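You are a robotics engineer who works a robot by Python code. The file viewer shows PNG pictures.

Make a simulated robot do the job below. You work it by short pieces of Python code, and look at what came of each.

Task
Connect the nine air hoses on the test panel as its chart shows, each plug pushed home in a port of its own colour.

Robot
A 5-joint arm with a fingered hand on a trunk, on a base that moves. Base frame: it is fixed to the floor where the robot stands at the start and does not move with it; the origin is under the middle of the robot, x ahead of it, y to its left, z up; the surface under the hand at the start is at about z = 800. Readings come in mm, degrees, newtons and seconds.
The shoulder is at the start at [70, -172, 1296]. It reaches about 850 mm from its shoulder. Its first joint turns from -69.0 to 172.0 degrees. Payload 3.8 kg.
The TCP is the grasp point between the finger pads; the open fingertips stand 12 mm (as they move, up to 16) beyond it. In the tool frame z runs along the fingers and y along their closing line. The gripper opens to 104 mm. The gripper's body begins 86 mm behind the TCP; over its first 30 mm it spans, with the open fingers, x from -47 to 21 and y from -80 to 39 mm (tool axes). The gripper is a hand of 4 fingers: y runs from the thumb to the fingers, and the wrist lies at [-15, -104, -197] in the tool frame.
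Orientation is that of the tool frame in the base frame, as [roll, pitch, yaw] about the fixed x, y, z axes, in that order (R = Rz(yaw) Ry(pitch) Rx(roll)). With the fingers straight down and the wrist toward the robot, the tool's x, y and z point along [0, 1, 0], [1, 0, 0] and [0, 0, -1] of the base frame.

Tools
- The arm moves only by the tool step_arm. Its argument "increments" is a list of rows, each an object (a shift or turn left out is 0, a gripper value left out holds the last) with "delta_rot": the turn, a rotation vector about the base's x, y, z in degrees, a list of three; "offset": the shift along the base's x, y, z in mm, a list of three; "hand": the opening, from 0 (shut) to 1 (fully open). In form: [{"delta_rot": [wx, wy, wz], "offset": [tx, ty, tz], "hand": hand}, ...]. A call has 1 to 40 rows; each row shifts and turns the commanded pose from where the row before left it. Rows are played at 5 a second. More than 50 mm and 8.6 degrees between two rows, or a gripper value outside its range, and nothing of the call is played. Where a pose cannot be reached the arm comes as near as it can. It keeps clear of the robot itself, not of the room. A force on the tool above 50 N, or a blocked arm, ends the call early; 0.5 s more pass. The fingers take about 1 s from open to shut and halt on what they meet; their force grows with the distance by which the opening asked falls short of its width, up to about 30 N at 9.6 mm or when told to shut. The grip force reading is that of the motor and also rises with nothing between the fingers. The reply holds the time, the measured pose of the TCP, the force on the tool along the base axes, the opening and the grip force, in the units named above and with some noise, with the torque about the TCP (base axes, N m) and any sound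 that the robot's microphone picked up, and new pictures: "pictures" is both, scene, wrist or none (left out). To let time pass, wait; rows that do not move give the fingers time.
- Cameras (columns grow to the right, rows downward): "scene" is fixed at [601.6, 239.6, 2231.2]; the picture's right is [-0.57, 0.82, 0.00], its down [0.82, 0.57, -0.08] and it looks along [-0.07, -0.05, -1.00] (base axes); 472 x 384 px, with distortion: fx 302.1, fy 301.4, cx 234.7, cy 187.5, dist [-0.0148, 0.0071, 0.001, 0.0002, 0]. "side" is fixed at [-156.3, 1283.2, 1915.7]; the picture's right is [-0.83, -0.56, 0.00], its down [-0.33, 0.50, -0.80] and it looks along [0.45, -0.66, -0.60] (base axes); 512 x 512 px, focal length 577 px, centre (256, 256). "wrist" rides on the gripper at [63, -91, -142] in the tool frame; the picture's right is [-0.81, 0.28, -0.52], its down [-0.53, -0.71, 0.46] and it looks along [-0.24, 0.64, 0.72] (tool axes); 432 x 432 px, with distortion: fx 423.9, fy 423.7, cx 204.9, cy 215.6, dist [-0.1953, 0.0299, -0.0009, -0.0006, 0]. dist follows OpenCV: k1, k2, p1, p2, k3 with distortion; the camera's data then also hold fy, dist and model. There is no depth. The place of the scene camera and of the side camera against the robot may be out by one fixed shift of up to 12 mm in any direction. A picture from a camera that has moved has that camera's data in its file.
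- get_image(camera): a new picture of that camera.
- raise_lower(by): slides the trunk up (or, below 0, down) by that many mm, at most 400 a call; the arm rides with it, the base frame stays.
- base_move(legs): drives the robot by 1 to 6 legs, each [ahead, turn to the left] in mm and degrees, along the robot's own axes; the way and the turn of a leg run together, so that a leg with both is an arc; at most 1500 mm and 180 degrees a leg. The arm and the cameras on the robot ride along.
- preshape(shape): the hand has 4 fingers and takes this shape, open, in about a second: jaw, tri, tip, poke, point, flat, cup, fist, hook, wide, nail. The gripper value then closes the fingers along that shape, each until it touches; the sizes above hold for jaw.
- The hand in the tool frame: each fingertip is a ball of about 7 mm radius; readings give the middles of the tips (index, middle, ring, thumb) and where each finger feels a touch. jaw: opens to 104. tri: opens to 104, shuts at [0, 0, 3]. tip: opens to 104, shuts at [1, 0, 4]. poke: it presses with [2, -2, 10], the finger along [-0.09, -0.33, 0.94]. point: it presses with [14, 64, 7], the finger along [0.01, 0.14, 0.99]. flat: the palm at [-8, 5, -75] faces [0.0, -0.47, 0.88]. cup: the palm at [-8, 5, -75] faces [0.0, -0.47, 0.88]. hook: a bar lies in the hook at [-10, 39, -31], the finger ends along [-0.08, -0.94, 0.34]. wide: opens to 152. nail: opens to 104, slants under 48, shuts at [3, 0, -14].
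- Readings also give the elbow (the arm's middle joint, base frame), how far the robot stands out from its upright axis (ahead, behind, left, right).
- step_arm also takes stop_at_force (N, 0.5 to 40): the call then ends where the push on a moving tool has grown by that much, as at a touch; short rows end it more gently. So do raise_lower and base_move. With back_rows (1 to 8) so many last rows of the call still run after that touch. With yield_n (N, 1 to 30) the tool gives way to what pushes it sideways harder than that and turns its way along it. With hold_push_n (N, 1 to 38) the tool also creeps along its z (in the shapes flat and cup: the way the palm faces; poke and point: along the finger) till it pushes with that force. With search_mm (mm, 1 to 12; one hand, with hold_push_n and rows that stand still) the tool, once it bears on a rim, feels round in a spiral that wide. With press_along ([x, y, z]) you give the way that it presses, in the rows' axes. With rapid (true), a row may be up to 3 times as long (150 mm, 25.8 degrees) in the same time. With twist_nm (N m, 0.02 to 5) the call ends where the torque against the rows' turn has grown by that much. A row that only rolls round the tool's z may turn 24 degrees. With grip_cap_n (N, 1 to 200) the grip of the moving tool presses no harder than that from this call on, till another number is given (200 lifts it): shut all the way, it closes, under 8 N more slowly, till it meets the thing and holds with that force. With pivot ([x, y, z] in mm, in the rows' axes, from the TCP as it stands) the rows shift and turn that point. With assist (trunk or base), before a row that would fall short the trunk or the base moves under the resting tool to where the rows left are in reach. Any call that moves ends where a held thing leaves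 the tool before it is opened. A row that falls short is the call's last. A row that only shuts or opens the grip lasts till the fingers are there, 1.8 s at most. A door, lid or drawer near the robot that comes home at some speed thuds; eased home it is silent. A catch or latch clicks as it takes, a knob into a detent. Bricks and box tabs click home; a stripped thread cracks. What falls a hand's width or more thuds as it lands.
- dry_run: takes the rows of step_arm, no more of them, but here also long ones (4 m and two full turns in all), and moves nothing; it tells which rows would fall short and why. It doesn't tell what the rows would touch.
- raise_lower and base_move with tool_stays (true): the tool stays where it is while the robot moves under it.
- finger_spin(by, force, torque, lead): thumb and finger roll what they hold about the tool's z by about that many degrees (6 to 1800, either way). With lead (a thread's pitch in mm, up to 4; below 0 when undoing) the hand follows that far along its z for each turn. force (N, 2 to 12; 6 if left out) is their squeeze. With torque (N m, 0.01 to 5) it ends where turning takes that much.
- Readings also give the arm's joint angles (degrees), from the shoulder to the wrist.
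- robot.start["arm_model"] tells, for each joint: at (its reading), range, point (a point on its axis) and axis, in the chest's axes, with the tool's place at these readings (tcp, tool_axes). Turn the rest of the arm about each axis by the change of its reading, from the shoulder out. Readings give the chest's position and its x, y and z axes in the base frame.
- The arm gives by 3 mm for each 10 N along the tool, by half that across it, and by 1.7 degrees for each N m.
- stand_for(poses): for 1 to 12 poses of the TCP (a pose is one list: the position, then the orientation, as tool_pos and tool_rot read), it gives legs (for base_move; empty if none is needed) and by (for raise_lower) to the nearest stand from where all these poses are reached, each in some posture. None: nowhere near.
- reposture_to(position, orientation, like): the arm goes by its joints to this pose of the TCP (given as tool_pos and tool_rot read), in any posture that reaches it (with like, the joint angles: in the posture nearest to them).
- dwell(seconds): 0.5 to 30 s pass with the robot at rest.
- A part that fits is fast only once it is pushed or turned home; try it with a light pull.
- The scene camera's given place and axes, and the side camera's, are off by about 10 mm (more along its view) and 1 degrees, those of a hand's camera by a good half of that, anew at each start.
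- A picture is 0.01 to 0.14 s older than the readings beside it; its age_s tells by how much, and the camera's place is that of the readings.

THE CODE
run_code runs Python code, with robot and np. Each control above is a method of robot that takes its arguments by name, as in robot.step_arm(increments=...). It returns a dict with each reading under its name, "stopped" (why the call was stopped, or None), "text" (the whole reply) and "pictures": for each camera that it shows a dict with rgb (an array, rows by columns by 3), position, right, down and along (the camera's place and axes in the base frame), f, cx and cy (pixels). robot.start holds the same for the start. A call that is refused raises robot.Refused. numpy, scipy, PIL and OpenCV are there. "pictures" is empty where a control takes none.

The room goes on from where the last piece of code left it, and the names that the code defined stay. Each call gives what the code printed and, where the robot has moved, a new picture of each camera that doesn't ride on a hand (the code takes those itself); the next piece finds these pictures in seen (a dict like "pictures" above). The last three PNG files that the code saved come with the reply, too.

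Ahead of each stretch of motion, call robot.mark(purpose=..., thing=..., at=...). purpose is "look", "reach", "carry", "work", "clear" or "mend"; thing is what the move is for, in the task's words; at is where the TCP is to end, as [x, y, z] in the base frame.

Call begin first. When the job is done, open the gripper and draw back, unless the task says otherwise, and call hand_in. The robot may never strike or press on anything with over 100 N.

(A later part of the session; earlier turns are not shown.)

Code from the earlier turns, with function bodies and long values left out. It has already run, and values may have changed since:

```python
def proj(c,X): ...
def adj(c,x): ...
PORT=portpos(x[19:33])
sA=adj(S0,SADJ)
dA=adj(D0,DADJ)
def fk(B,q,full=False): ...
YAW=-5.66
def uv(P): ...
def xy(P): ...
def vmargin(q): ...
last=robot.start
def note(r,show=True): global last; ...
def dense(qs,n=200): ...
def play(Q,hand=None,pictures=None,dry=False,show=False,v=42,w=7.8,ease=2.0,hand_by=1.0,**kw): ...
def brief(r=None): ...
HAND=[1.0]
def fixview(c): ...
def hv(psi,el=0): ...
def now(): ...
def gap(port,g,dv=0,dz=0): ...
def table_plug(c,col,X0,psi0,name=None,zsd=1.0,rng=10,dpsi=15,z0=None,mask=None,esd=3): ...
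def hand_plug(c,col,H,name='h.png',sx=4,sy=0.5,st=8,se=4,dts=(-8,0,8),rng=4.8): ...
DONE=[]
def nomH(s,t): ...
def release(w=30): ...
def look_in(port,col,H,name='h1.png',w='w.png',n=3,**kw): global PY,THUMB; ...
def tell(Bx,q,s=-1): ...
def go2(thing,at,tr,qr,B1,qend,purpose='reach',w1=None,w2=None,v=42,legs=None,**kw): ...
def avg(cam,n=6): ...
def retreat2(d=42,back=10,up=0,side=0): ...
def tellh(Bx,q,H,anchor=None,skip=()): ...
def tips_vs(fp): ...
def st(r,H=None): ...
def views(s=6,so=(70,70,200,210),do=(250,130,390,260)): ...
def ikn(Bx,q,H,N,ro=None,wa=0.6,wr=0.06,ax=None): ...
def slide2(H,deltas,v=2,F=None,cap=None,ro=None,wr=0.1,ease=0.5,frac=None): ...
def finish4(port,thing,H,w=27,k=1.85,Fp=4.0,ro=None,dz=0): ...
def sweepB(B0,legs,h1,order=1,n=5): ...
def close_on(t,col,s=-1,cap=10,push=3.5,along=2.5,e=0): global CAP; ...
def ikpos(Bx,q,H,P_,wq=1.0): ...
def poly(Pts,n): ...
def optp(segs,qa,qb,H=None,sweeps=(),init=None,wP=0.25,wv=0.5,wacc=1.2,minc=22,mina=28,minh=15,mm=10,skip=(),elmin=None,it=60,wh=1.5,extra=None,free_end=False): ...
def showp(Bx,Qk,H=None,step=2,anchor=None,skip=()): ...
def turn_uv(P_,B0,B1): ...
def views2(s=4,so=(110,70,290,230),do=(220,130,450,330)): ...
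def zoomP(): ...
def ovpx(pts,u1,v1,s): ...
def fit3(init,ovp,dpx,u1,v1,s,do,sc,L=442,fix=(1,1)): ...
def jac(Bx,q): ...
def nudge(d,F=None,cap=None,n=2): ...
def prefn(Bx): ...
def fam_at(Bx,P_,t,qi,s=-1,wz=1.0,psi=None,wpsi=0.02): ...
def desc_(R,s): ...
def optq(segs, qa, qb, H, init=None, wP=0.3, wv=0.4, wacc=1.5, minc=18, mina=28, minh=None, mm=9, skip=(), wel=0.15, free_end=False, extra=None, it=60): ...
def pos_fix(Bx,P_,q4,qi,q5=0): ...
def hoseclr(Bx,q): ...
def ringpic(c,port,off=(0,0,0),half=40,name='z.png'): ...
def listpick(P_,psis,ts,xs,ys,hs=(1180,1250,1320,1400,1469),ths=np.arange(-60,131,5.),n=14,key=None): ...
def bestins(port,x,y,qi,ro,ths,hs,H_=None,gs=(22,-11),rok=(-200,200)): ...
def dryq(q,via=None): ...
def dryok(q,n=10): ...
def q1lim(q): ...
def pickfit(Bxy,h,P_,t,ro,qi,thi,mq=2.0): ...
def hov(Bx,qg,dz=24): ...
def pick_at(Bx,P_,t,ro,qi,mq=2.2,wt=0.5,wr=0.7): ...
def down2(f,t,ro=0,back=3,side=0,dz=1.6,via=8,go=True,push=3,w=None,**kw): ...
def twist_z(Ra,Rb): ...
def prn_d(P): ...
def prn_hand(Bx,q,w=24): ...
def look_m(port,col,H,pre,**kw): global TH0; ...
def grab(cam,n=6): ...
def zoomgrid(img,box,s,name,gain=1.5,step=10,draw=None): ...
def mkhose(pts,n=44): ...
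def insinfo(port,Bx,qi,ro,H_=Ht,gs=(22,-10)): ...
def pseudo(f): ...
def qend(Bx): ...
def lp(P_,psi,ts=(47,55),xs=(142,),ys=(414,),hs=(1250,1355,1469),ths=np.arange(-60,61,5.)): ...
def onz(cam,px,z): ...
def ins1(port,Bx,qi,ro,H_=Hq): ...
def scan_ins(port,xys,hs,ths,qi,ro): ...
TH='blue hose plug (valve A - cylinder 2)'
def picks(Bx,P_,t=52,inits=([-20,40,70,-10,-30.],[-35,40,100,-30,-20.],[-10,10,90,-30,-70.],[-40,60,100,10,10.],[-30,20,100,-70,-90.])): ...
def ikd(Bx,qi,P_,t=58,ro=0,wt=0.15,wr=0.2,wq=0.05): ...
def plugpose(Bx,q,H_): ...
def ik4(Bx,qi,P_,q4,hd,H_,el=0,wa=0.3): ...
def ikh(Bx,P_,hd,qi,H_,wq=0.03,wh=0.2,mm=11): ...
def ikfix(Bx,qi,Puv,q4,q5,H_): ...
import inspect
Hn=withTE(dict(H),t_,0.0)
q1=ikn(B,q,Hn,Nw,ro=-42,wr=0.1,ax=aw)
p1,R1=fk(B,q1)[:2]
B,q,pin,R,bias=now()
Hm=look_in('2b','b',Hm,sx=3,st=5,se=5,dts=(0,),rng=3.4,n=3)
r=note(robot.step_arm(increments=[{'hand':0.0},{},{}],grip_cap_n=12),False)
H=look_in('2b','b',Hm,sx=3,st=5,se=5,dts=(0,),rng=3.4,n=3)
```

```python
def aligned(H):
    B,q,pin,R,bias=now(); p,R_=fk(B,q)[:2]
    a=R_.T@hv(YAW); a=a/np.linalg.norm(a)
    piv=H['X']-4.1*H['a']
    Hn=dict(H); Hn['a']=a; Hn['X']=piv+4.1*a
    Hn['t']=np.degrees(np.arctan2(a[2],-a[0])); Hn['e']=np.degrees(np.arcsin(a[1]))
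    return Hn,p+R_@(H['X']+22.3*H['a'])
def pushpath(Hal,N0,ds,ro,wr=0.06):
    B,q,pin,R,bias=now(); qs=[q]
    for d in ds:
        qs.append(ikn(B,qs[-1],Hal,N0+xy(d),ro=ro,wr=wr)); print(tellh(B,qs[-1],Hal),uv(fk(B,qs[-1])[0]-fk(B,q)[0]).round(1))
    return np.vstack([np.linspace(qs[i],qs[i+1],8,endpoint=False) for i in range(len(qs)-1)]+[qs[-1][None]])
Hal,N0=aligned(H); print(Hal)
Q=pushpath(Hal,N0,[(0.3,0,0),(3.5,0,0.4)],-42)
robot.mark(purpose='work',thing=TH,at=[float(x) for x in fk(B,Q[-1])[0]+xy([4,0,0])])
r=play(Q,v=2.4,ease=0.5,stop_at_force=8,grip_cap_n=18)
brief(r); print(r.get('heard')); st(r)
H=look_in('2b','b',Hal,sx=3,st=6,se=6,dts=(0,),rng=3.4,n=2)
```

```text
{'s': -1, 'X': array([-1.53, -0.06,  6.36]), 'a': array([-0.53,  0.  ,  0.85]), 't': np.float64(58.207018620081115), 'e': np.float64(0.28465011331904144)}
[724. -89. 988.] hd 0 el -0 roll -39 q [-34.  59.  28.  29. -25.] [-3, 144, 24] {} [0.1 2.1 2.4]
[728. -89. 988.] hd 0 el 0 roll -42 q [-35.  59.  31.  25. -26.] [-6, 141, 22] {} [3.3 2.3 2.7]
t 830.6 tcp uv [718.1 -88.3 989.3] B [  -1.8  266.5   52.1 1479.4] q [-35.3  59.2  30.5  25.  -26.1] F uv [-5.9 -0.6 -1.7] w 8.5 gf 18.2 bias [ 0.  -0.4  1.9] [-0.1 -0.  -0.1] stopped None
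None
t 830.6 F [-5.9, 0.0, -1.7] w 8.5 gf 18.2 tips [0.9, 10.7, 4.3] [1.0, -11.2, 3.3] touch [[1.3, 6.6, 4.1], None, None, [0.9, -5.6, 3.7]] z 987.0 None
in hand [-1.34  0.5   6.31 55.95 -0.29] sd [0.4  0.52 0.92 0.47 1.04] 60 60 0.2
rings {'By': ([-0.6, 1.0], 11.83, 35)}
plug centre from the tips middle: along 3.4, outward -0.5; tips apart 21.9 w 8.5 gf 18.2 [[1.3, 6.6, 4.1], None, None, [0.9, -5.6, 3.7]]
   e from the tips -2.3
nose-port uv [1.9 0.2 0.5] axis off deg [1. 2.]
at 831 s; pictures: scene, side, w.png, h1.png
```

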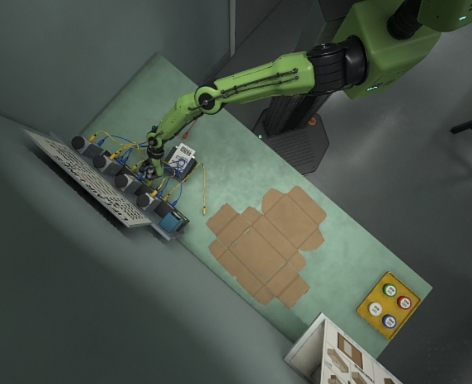

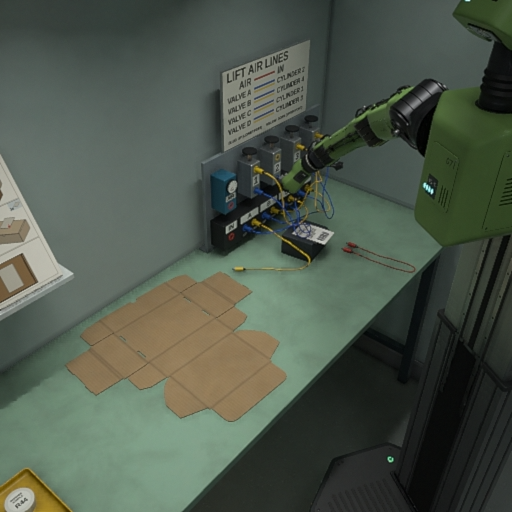

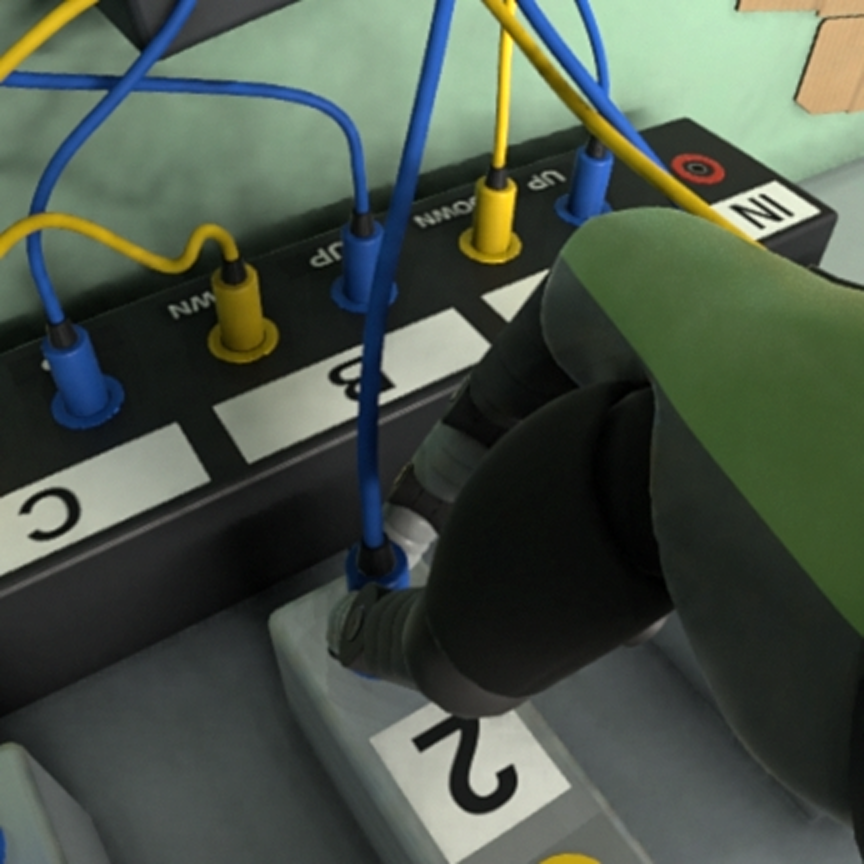

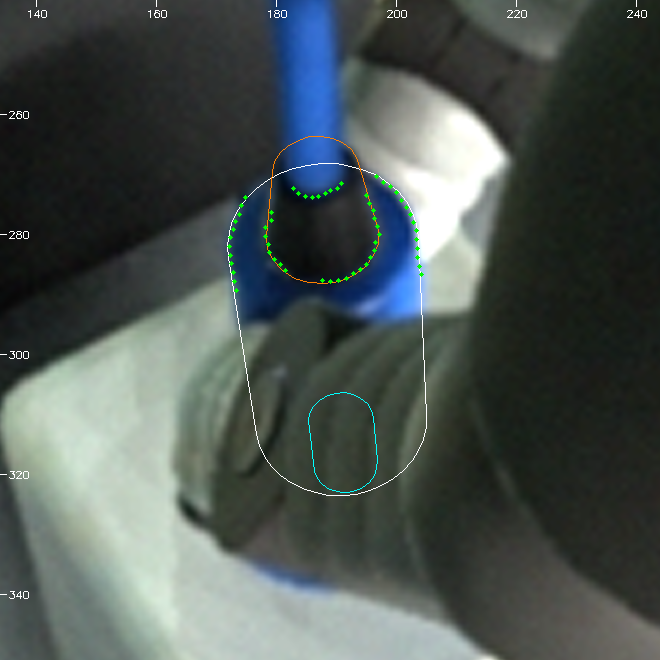

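```python
Hal,N0=aligned(H)
Q=pushpath(Hal,N0,[(2,0,0),(7,0,0.2),(13,0,0.5)],-44)
r=play(Q,v=2.4,ease=0.5,stop_at_force=15,grip_cap_n=24)
brief(r); print(r.get('heard')); st(r)
H=look_in('2b','b',Hal,sx=3,st=6,se=6,dts=(0,),rng=3.4,n=2)
```

```text
[726. -89. 986.] hd 0 el -0 roll -44 q [-36.  60.  33.  22. -27.] [-5, 142, 20] {} [2.  0.5 0.9]
[731. -89. 986.] hd -0 el 1 roll -48 q [-36.  60.  35.  16. -30.] [-10, 139, 20] {} [6.9 0.8 0.5]
[737. -88. 986.] hd -0 el 3 roll -51 q [-34.  59.  35.  13. -34.] [-16, 136, 22] {'cyl2_hand': 26} [12.9  0.9 -0.1]
t 832.1 tcp uv [726.5 -87.7 988.7] B [  -5.   269.2   52.2 1478.9] q [-34.5  59.   35.3  12.7 -32.8] F uv [-17.8   2.   -0.7] w 8.6 gf 24.0 bias [ 2.1 -2.6  3.5] [-0.2 -0.2 -0.1] stopped None
snap
t 832.1 F [-17.5, 3.7, -0.7] w 8.6 gf 24.0 tips [0.9, 10.7, 4.3] [1.6, -11.7, 3.1] touch [[0.9, 7.1, 3.3], None, None, [1.8, -7.0, 2.8]] z 986.2 None
in hand [-0.24  0.41  5.36 56.96  0.17] sd [0.37 0.53 0.9  0.39 0.97] 64 64 0.2
rings {'By': ([-0.1, 0.1], 11.89, 37)}
plug centre from the tips middle: along 2.2, outward -0.3; tips apart 22.4 w 8.6 gf 24.0 [[0.9, 7.1, 3.3], None, None, [1.8, -7.0, 2.8]]
   e from the tips -3.5
nose-port uv [ 8.3  0.5 -0.1] axis off deg [0.3 3.1]
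at 832 s; pictures: scene, side, w.png, h1.png
```

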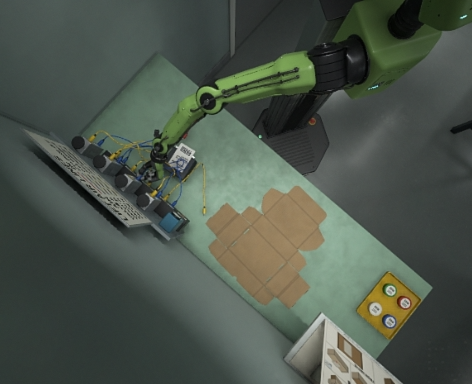

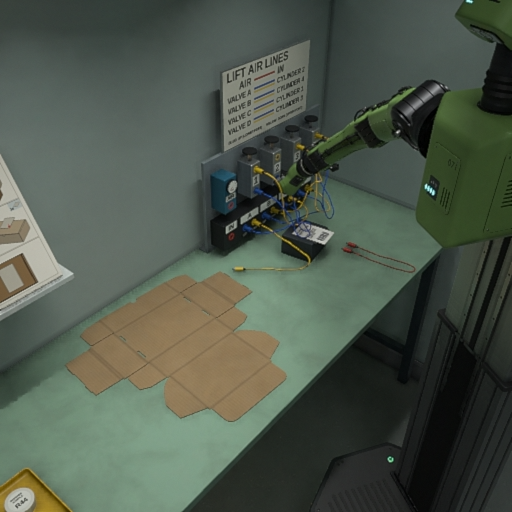

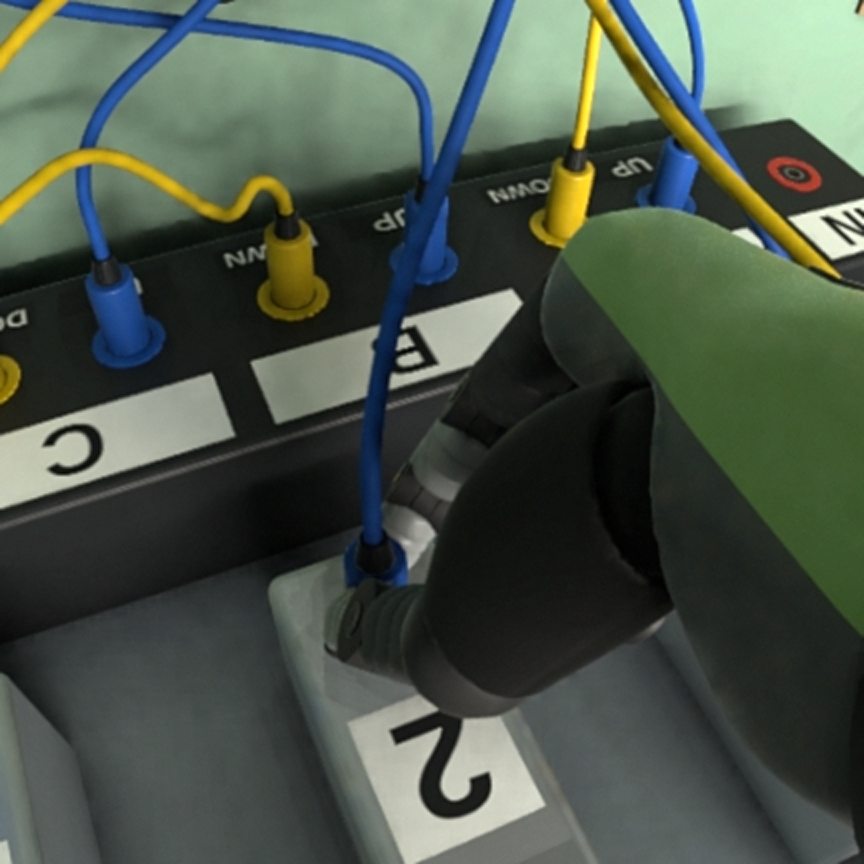

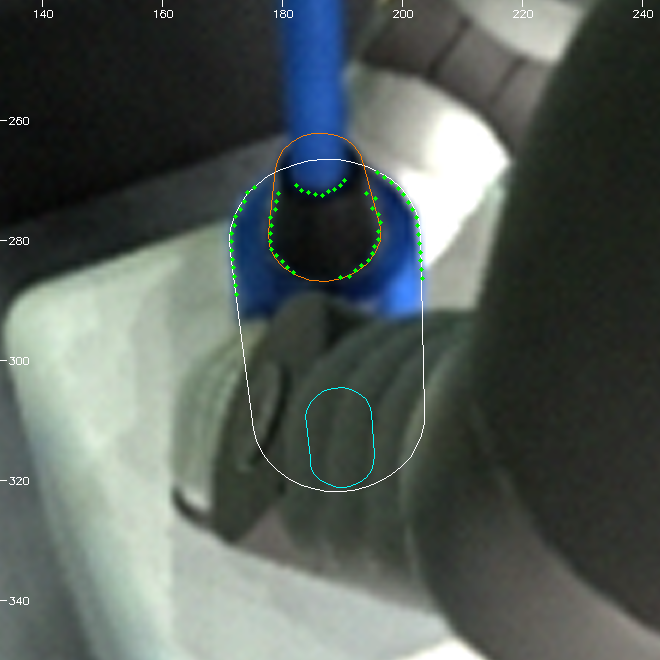

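```python
finish4('2b',TH,H,Fp=5,dz=0)
print(DONE); brief(last)
views(5,so=(90,110,220,230),do=(220,130,360,290))
```

```text
t 833.3 tcp uv [724.4 -85.2 989.7] B [   2.2  266.2   52.2 1481.1] q [-40.6  61.3  41.8   8.4 -28.7] F uv [ 6.4 -1.3 -4.7] w 7.8 gf 23.2 bias [-0.1  2.  -1.7] [0.2 0.1 0. ] stopped None
   heard None
t 833.3 F [6.2, -1.9, -4.7] w 7.8 gf 23.2 tips [0.9, 10.7, 4.3] [1.1, -10.9, 2.0] touch [[0.8, 7.7, 3.6], None, None, [0.6, -5.5, 3.0]] z 988.9 [-0.2  2. ]
pull 6.4
2b depth, dv, dz, angles (array([10.8,  1.3,  0.4, -1.2, -2.9]), array([0.9, 0.1, 0.5, 0.4, 0.9]), 75, 76)
['Db', '3b', 'Dy', '4b', '3y', 'Bb', '1b', 'Cb', '1y', 'Cy', 'By', '4y', 'Ay', 'Ab', '2b']
t 835.8 tcp uv [722.  -86.  991.9] B [  -0.5  268.3   52.2 1481.3] q [-40.7  61.4  42.3   8.  -28.5] F uv [-0.3 -0.  -0.4] w 30.0 gf 0.0 bias [-0.1 -2.4  0.5] [-0.1 -0.  -0.1] stopped None
at 836 s; pictures: scene, side, h1.png, sd.png, sc.png
```

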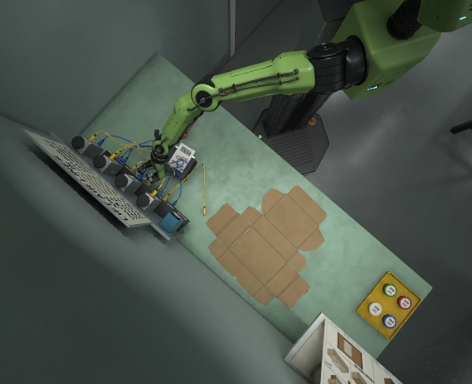

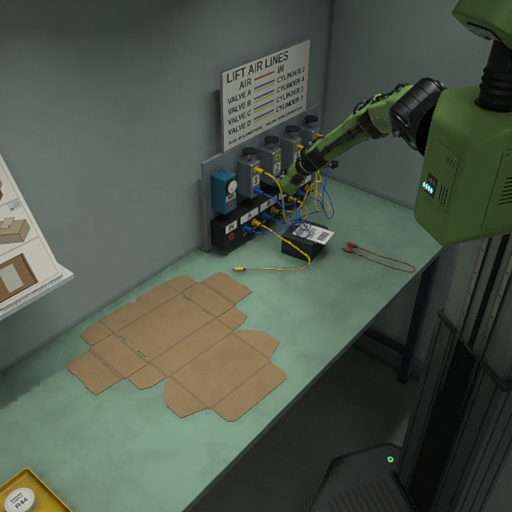

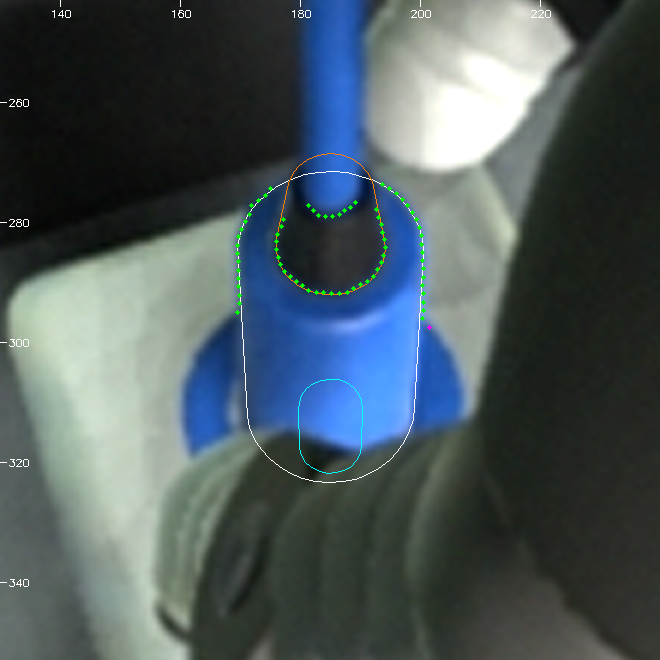

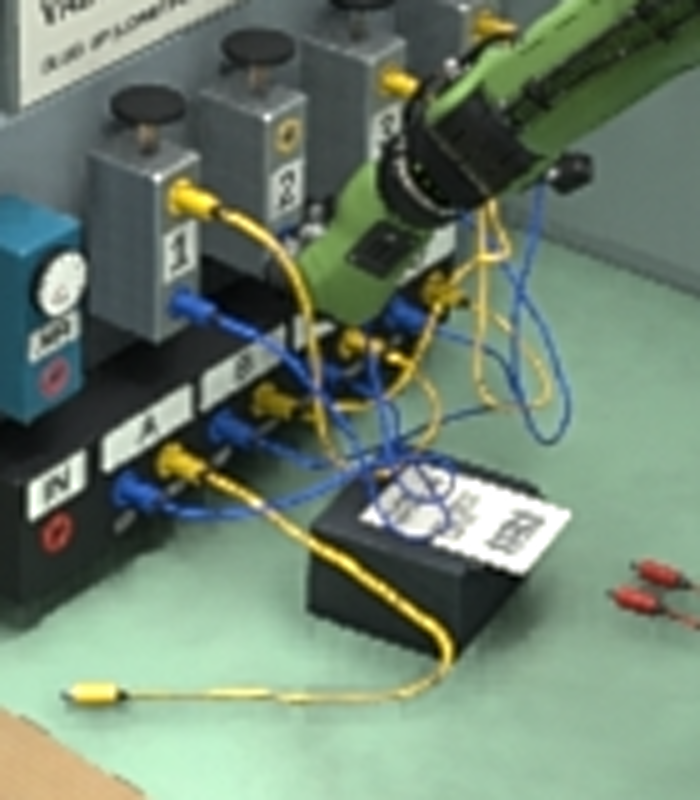

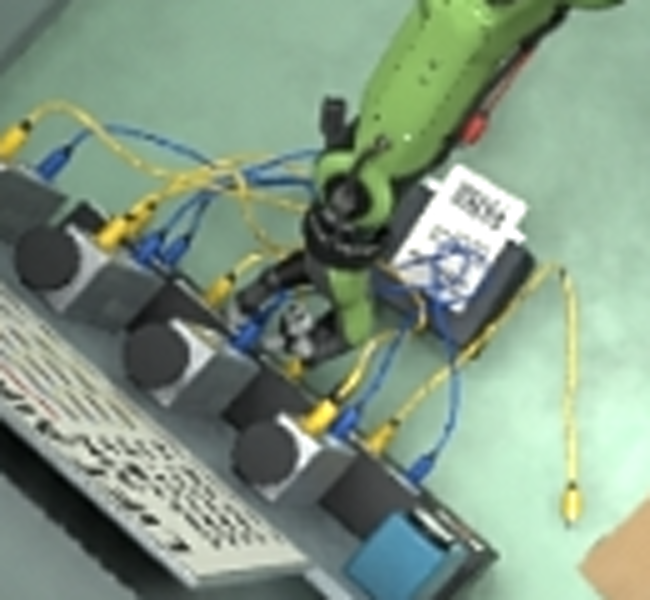

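```python
Sn=avg('scene',6); Dn=avg('side',6)
zoomgrid(Sn['rgb'],(185,155,225,225),14,'sc.png',gain=1.5)
zoomgrid(Dn['rgb'],(222,240,322,285),9,'sd.png',gain=1.6)
pseudo(retreat2); pseudo(picks); pseudo(pick_at); pseudo(hov); pseudo(optq)
```

```text
-- retreat2
now ()0 unpack_seque =>B, q0 =>pin, R0 =>bias, q0 build_list =>out
(0.35, 0.7, 1) get_iter for_iter =>f, out append ikp B, out -1 subscr pin, R0 None None build_slice 2 build_tuple subscr d * f * - xy back unary_negati f * side, f * f * up, f * f * build_list ()1 + ()3 ()1 jump_backwar end_for
out 1 None slice return_value
-- picks
build_list =>out
inits get_iter for_iter =>qi
pick_at Bx np array P_ 0 subscr P_ 1 subscr 808.5 build_list ()1 t 0 np array qi ()1 ()5 =>q
PR Bx q ()2 unpack_seque =>p, R desc_ R -1 ()2 =>d
np linalg norm uv p ()1 P_ 0 subscr P_ 1 subscr 808.5 build_list - ()1 1.5 bool(<) jif_true jump_backwar abs d 1 subscr t - ()1 5 bool(<) jif_true jump_backwar abs d 2 subscr ()1 4 bool(<) jif_true jump_backwar any q build_tuple <code object <genexpr> make_functio set_function out get_iter ()0 ()1 jif_false jump_backwar out append q d build_tuple ()1 jump_backwar
end_for
out return_value
-- pick_at
Bx P_ mq ro t wr wt build_tuple <code object res_ at 0 make_functio set_function =>res_
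least_squares res_, qi ()2 x return_value
-- hov
PR Bx qg ()2 0 subscr =>p0
Bx dz p0 qg build_tuple <code object res_ at 0 make_functio set_function =>res_
least_squares res_ qg ()2 x return_value
-- optq
build_list =>Bn build_list =>Pn build_list =>idx 0 =>k
enumerate segs ()1 get_iter for_iter unpack_seque =>si unpack_seque =>Bx =>P_
enumerate P_ ()1 get_iter for_iter unpack_seque =>j =>p
j 0 bool(>) jif_false k 1 += =>k
Bn append Bx ()1 Pn append p ()1 idx append k ()1 jump_backwar
end_for jump_backwar
end_for
np array Bn float ()2 =>Bn np array Pn float ()2 =>Pn np array idx ()1 =>idx k 1 + =>K
init jif_not_none np linspace qa qb K ()3 jump_forward dense list init ()1 400 ()2 np linspace 0 399 K ()3 astype int ()1 subscr =>Q
free_end jif_false K 1 - jump_forward K 2 - =>nf
free_end qa qb build_tuple <code object full at 0 make_functio set_function =>full
Bn H idx skip build_tuple <code object geo at 0x make_functio set_function =>geo
geo Q ()1 unpack_seque =>F0 =>X0_ =>_ np linalg norm Pn Pn 0 subscr - 1 ('axis',) ()2 =>d0 np linalg norm Pn Pn -1 subscr - 1 ('axis',) ()2 =>d1
d0 d1 build_tuple <code object <lambda>  make_functio set_function =>lim
lim minc F0 0 subscr 0.3 ()3 lim mina F0 1 subscr 0.2 ()3 swap =>Lc =>La minh jif_not_none None jump_forward lim minh F0 2 subscr 0.2 ()3 =>Lh
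La Lc Lh Pn extra geo idx mm wP wel build_tuple <code object loc at 0x make_functio set_function =>loc
np diff np eye K ()1 0 ('axis',) ()2 wv * =>D1 np diff np eye K ()1 2 0 ('axis',) ()3 wacc * =>D2 np kron np vstack D1 D2 build_list ()1 np eye 5 ()1 ()2 =>D
slice 5 5 nf 5 * + ()2 =>sl
D full loc build_tuple <code object res at 0x make_functio set_function =>res
D K full idx loc sl build_tuple <code object jac_ at 0 make_functio set_function =>jac_
0 None import_name import_from =>so
so least_squares res Q 1 1 nf + slice ravel ()0 jac_ it ('max_nfev',) ()4 =>s full s x ()1 =>Qm print 'cost %.0f' 2 s cost * % ()1
build_list =>out 0 =>j
segs get_iter for_iter unpack_seque =>Bx =>P_ out append Qm idx j j len P_ ()1 + slice subscr ()1 j len P_ ()1 += =>j jump_backwar end_for
out return_value
at 836 s; pictures: sc.png, sd.png
```

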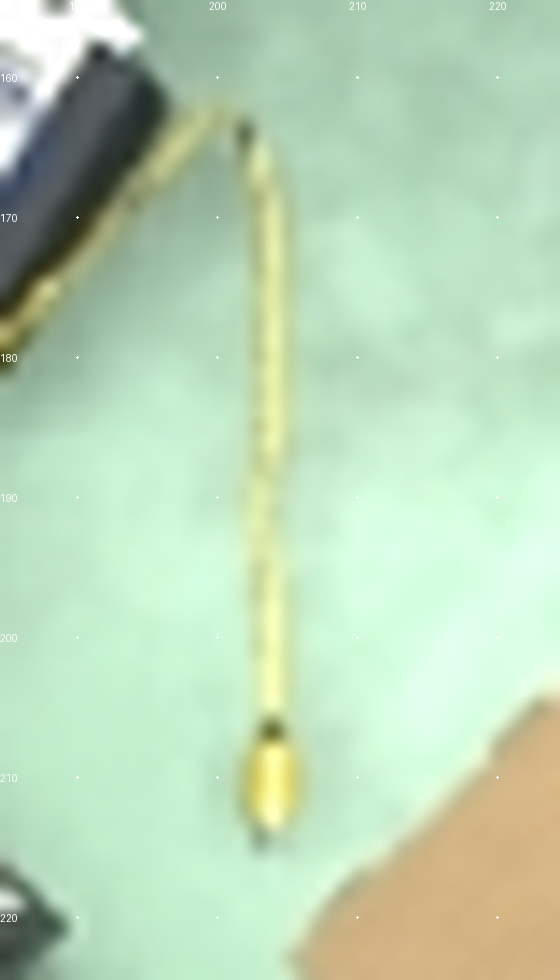

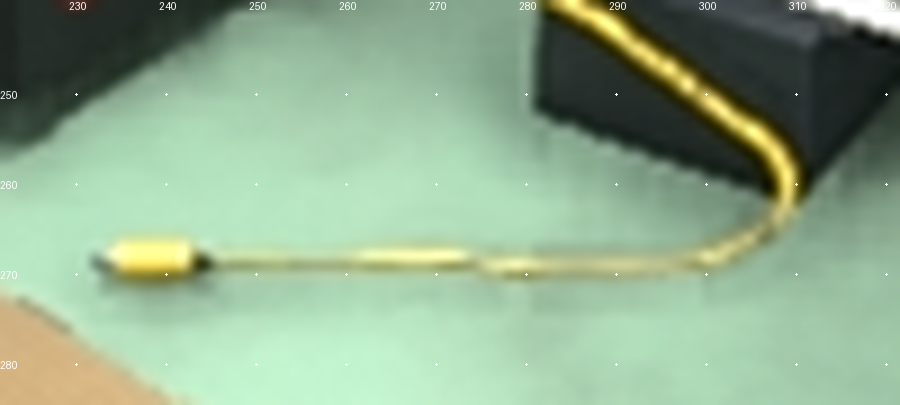

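```python
a1=onz(Sn,(203.8,210.4),807); a2=onz(Dn,(238.4,268.3),807)
b1=onz(Sn,(203.6,190),803); b2=onz(Dn,(270,268.5),803)
print(a1,a2,b1,b2)
print(np.degrees(np.arctan2(*(a1-b1)[[1,0]])),np.degrees(np.arctan2(*(a2-b2)[[1,0]])))
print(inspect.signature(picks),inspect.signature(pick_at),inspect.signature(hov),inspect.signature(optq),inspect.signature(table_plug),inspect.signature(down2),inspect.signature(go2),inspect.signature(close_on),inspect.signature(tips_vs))
pseudo(down2); pseudo(go2); pseudo(lp)
B,q,pin,R,bias=now()
for h in (1300,1322,1345,1370):
    Bx=B.copy(); Bx[3]=h
    for t in (50,55):
        for qq,d in picks(Bx,(663,187),t):
            print(h,t,np.round(d,1),tell(Bx,qq),'m %.0f'%vmargin(qq[None])[0], prn_hand(Bx,qq))
```

```text
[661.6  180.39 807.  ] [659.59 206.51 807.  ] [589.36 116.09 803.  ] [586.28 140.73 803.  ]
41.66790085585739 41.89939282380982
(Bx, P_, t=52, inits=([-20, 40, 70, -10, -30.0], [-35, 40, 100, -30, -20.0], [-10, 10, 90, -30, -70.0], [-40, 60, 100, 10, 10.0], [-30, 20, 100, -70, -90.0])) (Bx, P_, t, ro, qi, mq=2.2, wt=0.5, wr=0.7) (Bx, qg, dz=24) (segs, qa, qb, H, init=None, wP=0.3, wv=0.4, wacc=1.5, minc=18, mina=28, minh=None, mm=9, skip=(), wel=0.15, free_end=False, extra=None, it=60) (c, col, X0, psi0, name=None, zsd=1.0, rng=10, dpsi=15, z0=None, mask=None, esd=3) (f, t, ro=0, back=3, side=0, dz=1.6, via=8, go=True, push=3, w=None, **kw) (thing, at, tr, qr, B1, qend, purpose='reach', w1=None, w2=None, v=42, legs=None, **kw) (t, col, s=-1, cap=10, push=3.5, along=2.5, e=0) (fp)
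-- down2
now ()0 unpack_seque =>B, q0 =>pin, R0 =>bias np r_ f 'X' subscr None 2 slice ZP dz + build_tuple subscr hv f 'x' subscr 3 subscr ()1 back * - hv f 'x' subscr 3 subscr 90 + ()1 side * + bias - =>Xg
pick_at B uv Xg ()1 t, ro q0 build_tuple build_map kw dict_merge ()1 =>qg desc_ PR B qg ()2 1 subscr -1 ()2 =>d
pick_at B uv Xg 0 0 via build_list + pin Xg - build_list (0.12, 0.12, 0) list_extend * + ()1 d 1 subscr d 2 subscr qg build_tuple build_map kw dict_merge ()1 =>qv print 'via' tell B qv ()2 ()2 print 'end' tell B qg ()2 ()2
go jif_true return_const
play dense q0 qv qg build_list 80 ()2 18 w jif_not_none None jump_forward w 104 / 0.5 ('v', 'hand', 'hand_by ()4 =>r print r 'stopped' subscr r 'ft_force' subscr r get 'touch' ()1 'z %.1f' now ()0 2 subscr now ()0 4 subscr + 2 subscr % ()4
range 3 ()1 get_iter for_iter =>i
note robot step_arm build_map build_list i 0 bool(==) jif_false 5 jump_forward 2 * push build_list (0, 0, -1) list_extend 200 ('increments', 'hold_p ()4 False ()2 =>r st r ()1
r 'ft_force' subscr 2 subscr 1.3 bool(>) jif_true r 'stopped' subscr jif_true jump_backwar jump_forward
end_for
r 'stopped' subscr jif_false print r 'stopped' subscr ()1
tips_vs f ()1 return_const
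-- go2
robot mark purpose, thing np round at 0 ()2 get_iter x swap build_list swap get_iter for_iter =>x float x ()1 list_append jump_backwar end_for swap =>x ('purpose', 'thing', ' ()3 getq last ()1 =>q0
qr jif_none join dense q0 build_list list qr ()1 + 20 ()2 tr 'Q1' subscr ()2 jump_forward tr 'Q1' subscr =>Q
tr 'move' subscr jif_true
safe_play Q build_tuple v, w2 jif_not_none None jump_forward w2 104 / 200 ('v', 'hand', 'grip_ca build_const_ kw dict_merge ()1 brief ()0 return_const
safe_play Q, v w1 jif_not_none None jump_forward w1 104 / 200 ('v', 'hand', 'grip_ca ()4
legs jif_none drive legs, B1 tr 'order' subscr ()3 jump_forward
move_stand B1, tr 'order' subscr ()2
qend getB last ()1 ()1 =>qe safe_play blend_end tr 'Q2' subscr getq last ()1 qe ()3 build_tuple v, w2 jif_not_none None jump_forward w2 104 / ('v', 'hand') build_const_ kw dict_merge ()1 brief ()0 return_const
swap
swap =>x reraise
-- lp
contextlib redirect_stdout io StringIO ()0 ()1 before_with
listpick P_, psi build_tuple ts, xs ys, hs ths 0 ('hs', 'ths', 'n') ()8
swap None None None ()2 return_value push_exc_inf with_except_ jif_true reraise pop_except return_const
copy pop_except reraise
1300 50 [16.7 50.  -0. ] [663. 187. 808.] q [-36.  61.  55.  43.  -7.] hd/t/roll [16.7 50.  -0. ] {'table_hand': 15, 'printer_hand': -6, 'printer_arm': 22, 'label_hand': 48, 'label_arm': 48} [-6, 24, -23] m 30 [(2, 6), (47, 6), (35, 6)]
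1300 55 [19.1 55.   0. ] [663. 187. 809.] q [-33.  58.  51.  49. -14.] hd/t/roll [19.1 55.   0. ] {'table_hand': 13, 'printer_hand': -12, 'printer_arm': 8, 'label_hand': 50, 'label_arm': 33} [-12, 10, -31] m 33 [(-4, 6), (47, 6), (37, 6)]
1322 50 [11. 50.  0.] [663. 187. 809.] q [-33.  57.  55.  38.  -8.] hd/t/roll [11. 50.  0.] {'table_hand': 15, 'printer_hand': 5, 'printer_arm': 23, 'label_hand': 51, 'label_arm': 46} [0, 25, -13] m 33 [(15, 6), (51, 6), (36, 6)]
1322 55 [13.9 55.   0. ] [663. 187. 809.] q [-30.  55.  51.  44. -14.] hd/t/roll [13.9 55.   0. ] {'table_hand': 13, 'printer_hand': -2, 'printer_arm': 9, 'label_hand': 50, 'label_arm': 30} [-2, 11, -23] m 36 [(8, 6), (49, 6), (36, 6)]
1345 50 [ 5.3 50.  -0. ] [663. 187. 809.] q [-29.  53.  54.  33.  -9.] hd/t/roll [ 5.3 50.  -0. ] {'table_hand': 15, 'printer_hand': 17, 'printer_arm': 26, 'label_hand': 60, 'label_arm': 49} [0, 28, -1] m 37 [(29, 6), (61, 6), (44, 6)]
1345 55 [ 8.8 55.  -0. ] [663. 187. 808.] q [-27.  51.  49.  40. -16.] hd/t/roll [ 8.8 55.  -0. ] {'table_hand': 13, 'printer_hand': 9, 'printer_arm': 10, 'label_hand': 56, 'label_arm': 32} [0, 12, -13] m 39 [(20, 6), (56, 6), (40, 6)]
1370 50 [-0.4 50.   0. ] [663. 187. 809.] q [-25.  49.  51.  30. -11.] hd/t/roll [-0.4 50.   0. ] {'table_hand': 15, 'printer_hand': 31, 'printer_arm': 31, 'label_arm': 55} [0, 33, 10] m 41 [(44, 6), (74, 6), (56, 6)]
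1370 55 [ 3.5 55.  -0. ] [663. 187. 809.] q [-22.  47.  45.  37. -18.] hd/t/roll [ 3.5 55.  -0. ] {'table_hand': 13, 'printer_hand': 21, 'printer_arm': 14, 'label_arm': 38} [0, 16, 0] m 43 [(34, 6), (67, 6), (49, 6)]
at 836 s; pictures: none, as the robot has not moved
```

```python
pseudo(avg); pseudo(onz); pseudo(adj); pseudo(fixview); pseudo(desc_); pseudo(grab)
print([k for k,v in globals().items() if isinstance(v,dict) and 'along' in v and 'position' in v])
```

```text
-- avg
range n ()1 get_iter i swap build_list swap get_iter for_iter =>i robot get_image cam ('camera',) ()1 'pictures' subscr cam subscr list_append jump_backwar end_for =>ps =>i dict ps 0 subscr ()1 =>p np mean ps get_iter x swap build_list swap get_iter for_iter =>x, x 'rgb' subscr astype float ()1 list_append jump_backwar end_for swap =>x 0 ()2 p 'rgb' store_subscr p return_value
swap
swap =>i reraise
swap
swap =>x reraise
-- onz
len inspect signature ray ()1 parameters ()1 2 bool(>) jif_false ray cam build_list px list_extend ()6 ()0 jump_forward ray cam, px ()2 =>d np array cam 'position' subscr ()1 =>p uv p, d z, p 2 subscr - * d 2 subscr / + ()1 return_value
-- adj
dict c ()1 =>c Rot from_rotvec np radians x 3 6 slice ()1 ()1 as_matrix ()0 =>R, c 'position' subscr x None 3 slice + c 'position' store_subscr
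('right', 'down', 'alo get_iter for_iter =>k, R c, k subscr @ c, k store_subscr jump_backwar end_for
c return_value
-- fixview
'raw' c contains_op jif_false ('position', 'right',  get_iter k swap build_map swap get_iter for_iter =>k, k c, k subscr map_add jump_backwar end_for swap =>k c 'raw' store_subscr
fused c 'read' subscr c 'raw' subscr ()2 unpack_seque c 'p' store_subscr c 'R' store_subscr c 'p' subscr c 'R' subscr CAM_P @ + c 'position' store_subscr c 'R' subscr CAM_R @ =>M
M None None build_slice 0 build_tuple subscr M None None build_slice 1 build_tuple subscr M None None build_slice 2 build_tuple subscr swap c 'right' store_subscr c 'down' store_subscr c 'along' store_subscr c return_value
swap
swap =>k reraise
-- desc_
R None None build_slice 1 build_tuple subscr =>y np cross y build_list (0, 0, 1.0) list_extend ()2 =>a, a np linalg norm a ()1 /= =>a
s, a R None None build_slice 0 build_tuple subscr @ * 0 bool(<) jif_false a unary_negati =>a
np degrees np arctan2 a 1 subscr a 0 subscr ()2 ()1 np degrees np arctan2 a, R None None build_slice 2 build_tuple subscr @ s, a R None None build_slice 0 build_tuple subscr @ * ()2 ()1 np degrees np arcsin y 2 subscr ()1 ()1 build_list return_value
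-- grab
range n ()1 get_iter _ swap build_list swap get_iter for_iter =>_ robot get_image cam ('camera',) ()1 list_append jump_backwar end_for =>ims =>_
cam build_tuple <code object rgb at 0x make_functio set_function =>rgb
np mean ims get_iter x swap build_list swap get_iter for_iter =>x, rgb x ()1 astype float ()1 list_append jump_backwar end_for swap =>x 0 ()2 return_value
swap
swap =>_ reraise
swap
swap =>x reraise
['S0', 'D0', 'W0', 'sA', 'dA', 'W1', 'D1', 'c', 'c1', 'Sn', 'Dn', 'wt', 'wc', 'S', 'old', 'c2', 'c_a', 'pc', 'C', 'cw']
at 836 s; pictures: none, as the robot has not moved
```

```python
print(sA['position'],dA['position'])
SnA=dict(sA); SnA['rgb']=Sn['rgb']; DnA=dict(dA); DnA['rgb']=Dn['rgb']; Sn,Dn=SnA,DnA
for k in ('IN','AIR','2y'): print(k,proj(Dn,PORT[k]))
a1=onz(Sn,(203.8,210.4),807); a2=onz(Dn,(238.4,268.3),807)
b1=onz(Sn,(203.6,190),803); b2=onz(Dn,(270,268.5),803)
print(a1,a2,b1,b2)
print(np.degrees(np.arctan2(*(a1-b1)[[1,0]])),np.degrees(np.arctan2(*(a2-b2)[[1,0]])))
zoomgrid(Dn['rgb'],(220,130,360,290),6,'sd.png',gain=1.6)
zoomgrid(Sn['rgb'],(120,120,220,220),9,'sc.png',gain=1.5)
```

```text
[ 605.96  234.06 2220.04] [-155.3  1286.93 1919.68]
IN [230.84 236.07]
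AIR [230.28 204.86]
2y [276.89 156.59]
[668.53 189.45 807.  ] [668.82 190.6  807.  ] [597.83 124.75 803.  ] [595.52 123.11 803.  ]
42.4605735396433 42.63682444744629
at 836 s; pictures: sd.png, sc.png
```

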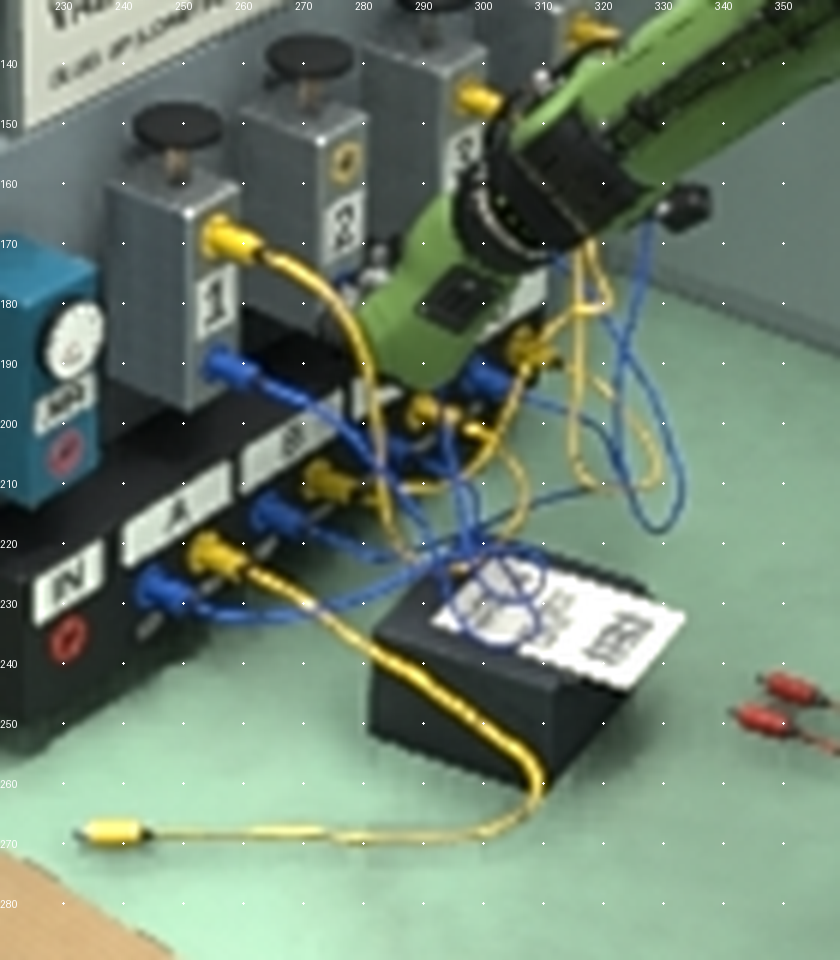

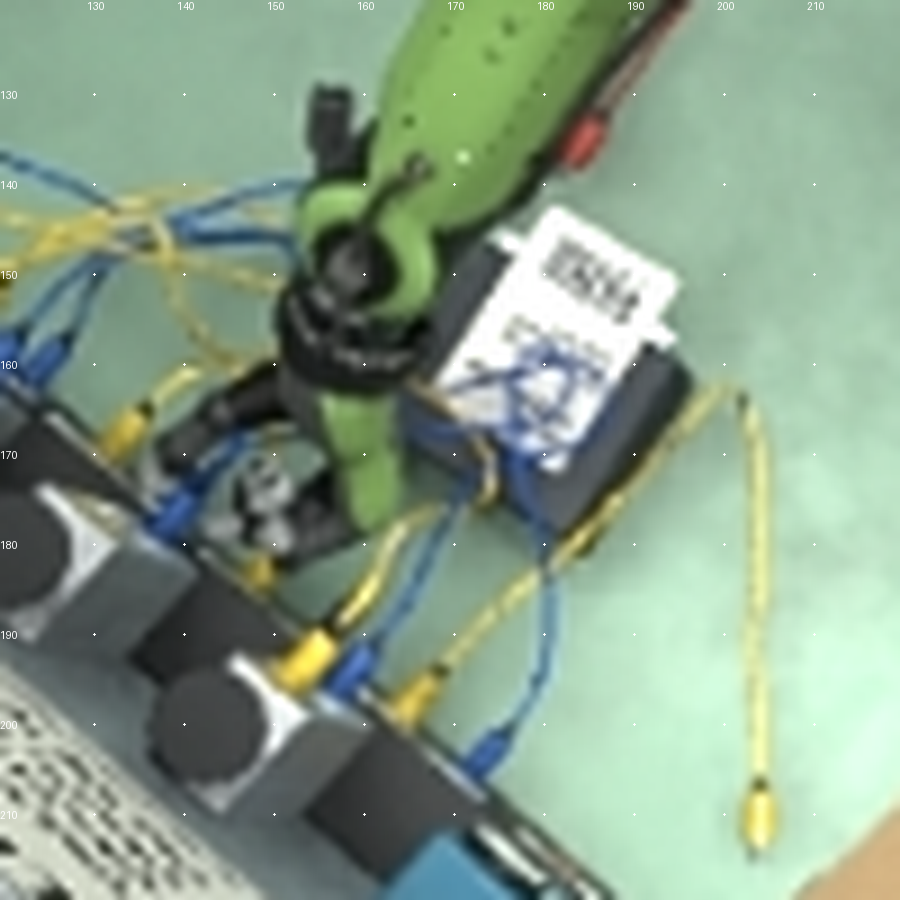

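```python
for h in (1280,1295,1310,1325):
    Bx=B.copy(); Bx[3]=h
    for t in (44,47,50,53):
        for qq,d in picks(Bx,(665.6,187.3),t):
            print(h,t,tell(Bx,qq),'m %.0f'%vmargin(qq[None])[0], prn_hand(Bx,qq),hoseclr(Bx,qq))
pseudo(prn_hand)
for t in (44,48,53):
    Hx=nomH(-1,t)
    for init in ([-29,60,56,-59,-70],[-46,64,45,11,-11]):
        qq=np.array(init,float)
        for g in (-9,26):
            qq=ikn(B,qq,Hx,gap('2y',g),ro=-80 if init[3]<0 else -40,wr=0.01); print(t,g,tellh(B,qq,Hx,uv(PORT['Ay'])),'m %.0f'%vmargin(qq[None])[0],hoseclr(B,qq))
```

```text
1280 44 [666. 187. 809.] q [-40.  67.  58.  43.   1.] hd/t/roll [18. 44.  0.] {'table_hand': 18, 'printer_hand': -6, 'printer_arm': 36, 'label_hand': 55} [-6, 38, -21] m 26 [(1, 6), (52, 6), (42, 6)] {'y4': (7, 6, [574.0, 35.0, 843.0])}
1280 44 [666. 187. 809.] q [-22.  56.  91. -66.  43.] hd/t/roll [-71.5  40.6  -1.7] {'table_hand': 18, 'manifold_hand': 53} [0, 124, -8] m 44 [(141, 19), (222, 9), (207, 9)] {}
1280 47 [666. 187. 808.] q [-39.  66.  57.  46.  -3.] hd/t/roll [19.8 47.   0. ] {'table_hand': 17, 'printer_hand': -10, 'printer_arm': 29, 'label_hand': 53} [-10, 31, -27] m 27 [(-4, 6), (50, 6), (41, 6)] {'y4': (-2, 6, [574.0, 35.0, 843.0])}
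1280 50 [666. 187. 809.] q [-37.  64.  55.  48.  -7.] hd/t/roll [21.3 50.   0. ] {'table_hand': 15, 'printer_hand': -14, 'printer_arm': 21, 'label_hand': 53, 'label_arm': 54} [-14, 23, -32] m 29 [(-7, 6), (49, 6), (41, 6)] {'y4': (-11, 6, [574.0, 35.0, 843.0])}
1280 53 [666. 187. 808.] q [-36.  63.  53.  51. -10.] hd/t/roll [22.5 53.  -0. ] {'table_hand': 14, 'printer_hand': -17, 'printer_arm': 14, 'label_hand': 54, 'label_arm': 45} [-17, 16, -35] m 30 [(-10, 6), (50, 6), (43, 6)] {'y4': (-19, 6, [574.0, 35.0, 843.0])}
1295 44 [666. 187. 809.] q [-39.  65.  59.  38.   1.] hd/t/roll [13.5 44.   0. ] {'table_hand': 18, 'printer_hand': 2, 'printer_arm': 37, 'label_hand': 54} [0, 39, -13] m 27 [(10, 6), (53, 6), (40, 6)] {}
1295 44 [666. 187. 809.] q [-21.  55.  88. -62.  41.] hd/t/roll [-70.3  39.3  -2.4] {'table_hand': 18, 'manifold_hand': 52} [0, 128, -7] m 45 [(141, 19), (221, 9), (206, 9)] {}
1295 47 [666. 187. 808.] q [-37.  63.  57.  41.  -3.] hd/t/roll [15.6 47.  -0. ] {'table_hand': 17, 'printer_hand': -3, 'printer_arm': 29, 'label_hand': 52, 'label_arm': 59} [-3, 31, -20] m 29 [(5, 6), (50, 6), (38, 6)] {'y4': (3, 6, [565.0, 35.0, 841.0])}
1295 50 [666. 187. 809.] q [-36.  62.  55.  44.  -7.] hd/t/roll [17.4 50.  -0. ] {'table_hand': 15, 'printer_hand': -7, 'printer_arm': 21, 'label_hand': 50, 'label_arm': 50} [-7, 23, -25] m 30 [(1, 6), (48, 6), (37, 6)] {'y4': (-6, 6, [565.0, 35.0, 841.0])}
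1295 53 [666. 187. 809.] q [-34.  60.  53.  47. -11.] hd/t/roll [18.8 53.   0. ] {'table_hand': 14, 'printer_hand': -11, 'printer_arm': 14, 'label_hand': 51, 'label_arm': 41} [-11, 16, -30] m 32 [(-3, 6), (48, 6), (38, 6)] {'y4': (-15, 6, [565.0, 35.0, 841.0])}
1310 44 [666. 187. 808.] q [-37.  62.  60.  34.   2.] hd/t/roll [ 8.9 44.   0. ] {'table_hand': 18, 'printer_hand': 11, 'printer_arm': 39, 'label_hand': 57} [0, 41, -5] m 29 [(21, 6), (57, 6), (42, 6)] {}
1310 47 [666. 187. 808.] q [-35.  61.  58.  37.  -3.] hd/t/roll [11.4 47.   0. ] {'table_hand': 17, 'printer_hand': 5, 'printer_arm': 30, 'label_hand': 53, 'label_arm': 57} [0, 32, -12] m 31 [(15, 6), (52, 6), (38, 6)] {'y4': (10, 6, [557.0, 35.0, 839.0])}
1310 50 [666. 187. 809.] q [-34.  59.  55.  40.  -7.] hd/t/roll [13.5 50.   0. ] {'table_hand': 15, 'printer_hand': 0, 'printer_arm': 22, 'label_hand': 51, 'label_arm': 48} [0, 24, -19] m 32 [(9, 6), (50, 6), (36, 6)] {'y4': (0, 6, [557.0, 35.0, 839.0])}
1310 53 [666. 187. 808.] q [-32.  58.  53.  44. -11.] hd/t/roll [15.2 53.   0. ] {'table_hand': 14, 'printer_hand': -4, 'printer_arm': 14, 'label_hand': 50, 'label_arm': 38} [-4, 16, -25] m 34 [(5, 6), (49, 6), (36, 6)] {'y4': (-8, 6, [557.0, 35.0, 839.0])}
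1325 44 [666. 187. 808.] q [-35.  59.  61.  29.   2.] hd/t/roll [ 4.3 44.   0. ] {'table_hand': 18, 'printer_hand': 21, 'printer_arm': 41} [0, 43, 4] m 31 [(32, 6), (64, 6), (48, 6)] {}
1325 47 [666. 187. 809.] q [-33.  58.  58.  33.  -3.] hd/t/roll [ 7.2 47.  -0. ] {'table_hand': 17, 'printer_hand': 14, 'printer_arm': 32, 'label_hand': 58, 'label_arm': 57} [0, 34, -4] m 33 [(25, 6), (58, 6), (42, 6)] {}
1325 50 [666. 187. 808.] q [-32.  57.  55.  37.  -8.] hd/t/roll [ 9.6 50.   0. ] {'table_hand': 15, 'printer_hand': 8, 'printer_arm': 23, 'label_hand': 54, 'label_arm': 48} [0, 25, -11] m 34 [(19, 6), (54, 6), (38, 6)] {'y4': (8, 6, [548.0, 35.0, 838.0])}
1325 53 [666. 187. 809.] q [-30.  55.  52.  41. -12.] hd/t/roll [11.6 53.  -0. ] {'table_hand': 14, 'printer_hand': 3, 'printer_arm': 15, 'label_hand': 53, 'label_arm': 38} [0, 17, -18] m 36 [(13, 6), (52, 6), (37, 6)] {'y4': (0, 6, [548.0, 35.0, 838.0])}
-- prn_hand
fk Bx, q ()2 None 2 slice unpack_seque =>p, R np vstack HANDPTS 0 w 2 / 7 + 3.5 7.5 build_list 0 w unary_negati 2 / 7 - 3 8 build_list -1 w unary_negati 2 / 12 - -16 9 build_list build_list build_list ()1 =>HP uv p, HP None None build_slice None 3 build_slice build_tuple subscr R T @ + ()1 =>S prn_d S ()1 get_iter d swap build_list swap get_iter for_iter =>d, d HP None None build_slice 3 build_tuple subscr - list_append jump_backwar end_for =>D =>d
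D get_iter d swap build_list swap get_iter for_iter =>d round d min ()0 ()1 int d argmin ()0 ()1 build_tuple list_append jump_backwar end_for swap =>d return_value
swap
swap =>d reraise
swap
swap =>d reraise
44 -9 [ 730.  -89. 1063.] hd 0 el 0 roll -77 q [-21.  58.  51. -57. -73.] [-9, 93, 0] {'cyl2_hand': 19} L 228 bend 99 az -44 m 45 {'y2': (0, 1, [670.0, 20.0, 1047.0])}
44 26 [ 695.  -89. 1063.] hd -0 el -0 roll -74 q [-31.  58.  62. -65. -66.] [26, 123, -1] {} L 237 bend 108 az -47 m 35 {'y2': (0, 1, [656.0, 17.0, 1029.0])}
44 -9 [ 730.  -89. 1063.] hd 0 el -0 roll -23 q [-46.  70.  25.  47.   8.] [-9, 142, 56] {'cyl2_hand': 21, 'cap2_hand': 23} L 228 bend 100 az 36 m 20 {}
44 26 [ 695.  -89. 1063.] hd 0 el -0 roll -10 q [-37.  64.  11.  66.   8.] [26, 164, 64] {} L 237 bend 108 az 49 m 9 {}
48 -9 [ 730.  -89. 1063.] hd 0 el 0 roll -76 q [-26.  59.  54. -55. -71.] [-9, 105, 0] {'cyl2_hand': 21} L 228 bend 99 az -45 m 40 {'y2': (1, 1, [667.0, 19.0, 1044.0])}
48 26 [ 695.  -89. 1063.] hd -0 el -0 roll -74 q [-35.  60.  64. -62. -65.] [26, 135, 6] {} L 237 bend 108 az -47 m 31 {'y2': (6, 1, [654.0, 16.0, 1025.0])}
48 -9 [ 730.  -89. 1063.] hd 0 el -0 roll -20 q [-40.  67.  19.  52.   3.] [-9, 146, 58] {'cyl2_hand': 23, 'cap2_hand': 26} L 228 bend 100 az 39 m 17 {}
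48 26 [ 695.  -89. 1063.] hd 0 el -0 roll -9 q [-33.  63.   6.  69.   3.] [26, 169, 64] {} L 237 bend 108 az 49 m 4 {}
53 -9 [ 730.  -89. 1063.] hd -0 el -0 roll -76 q [-32.  60.  58. -52. -70.] [-9, 120, 3] {'cyl2_hand': 24} L 228 bend 99 az -45 m 34 {'y2': (4, 1, [664.0, 19.0, 1040.0])}
53 26 [ 695.  -89. 1063.] hd -0 el -0 roll -75 q [-41.  62.  68. -58. -62.] [26, 151, 15] {} L 237 bend 108 az -46 m 25 {}
53 -9 [ 730.  -89. 1063.] hd 0 el -0 roll -19 q [-34.  64.  13.  56.  -4.] [-9, 150, 59] {'cyl2_hand': 25, 'cap2_hand': 29} L 228 bend 100 az 40 m 11 {}
53 26 [ 695.  -90. 1064.] hd 2 el -3 roll -12 q [-33.  62.   6.  69.  -2.] [26, 170, 64] {} L 239 bend 111 az 47 m 4 {}
at 836 s; pictures: none, as the robot has not moved
```

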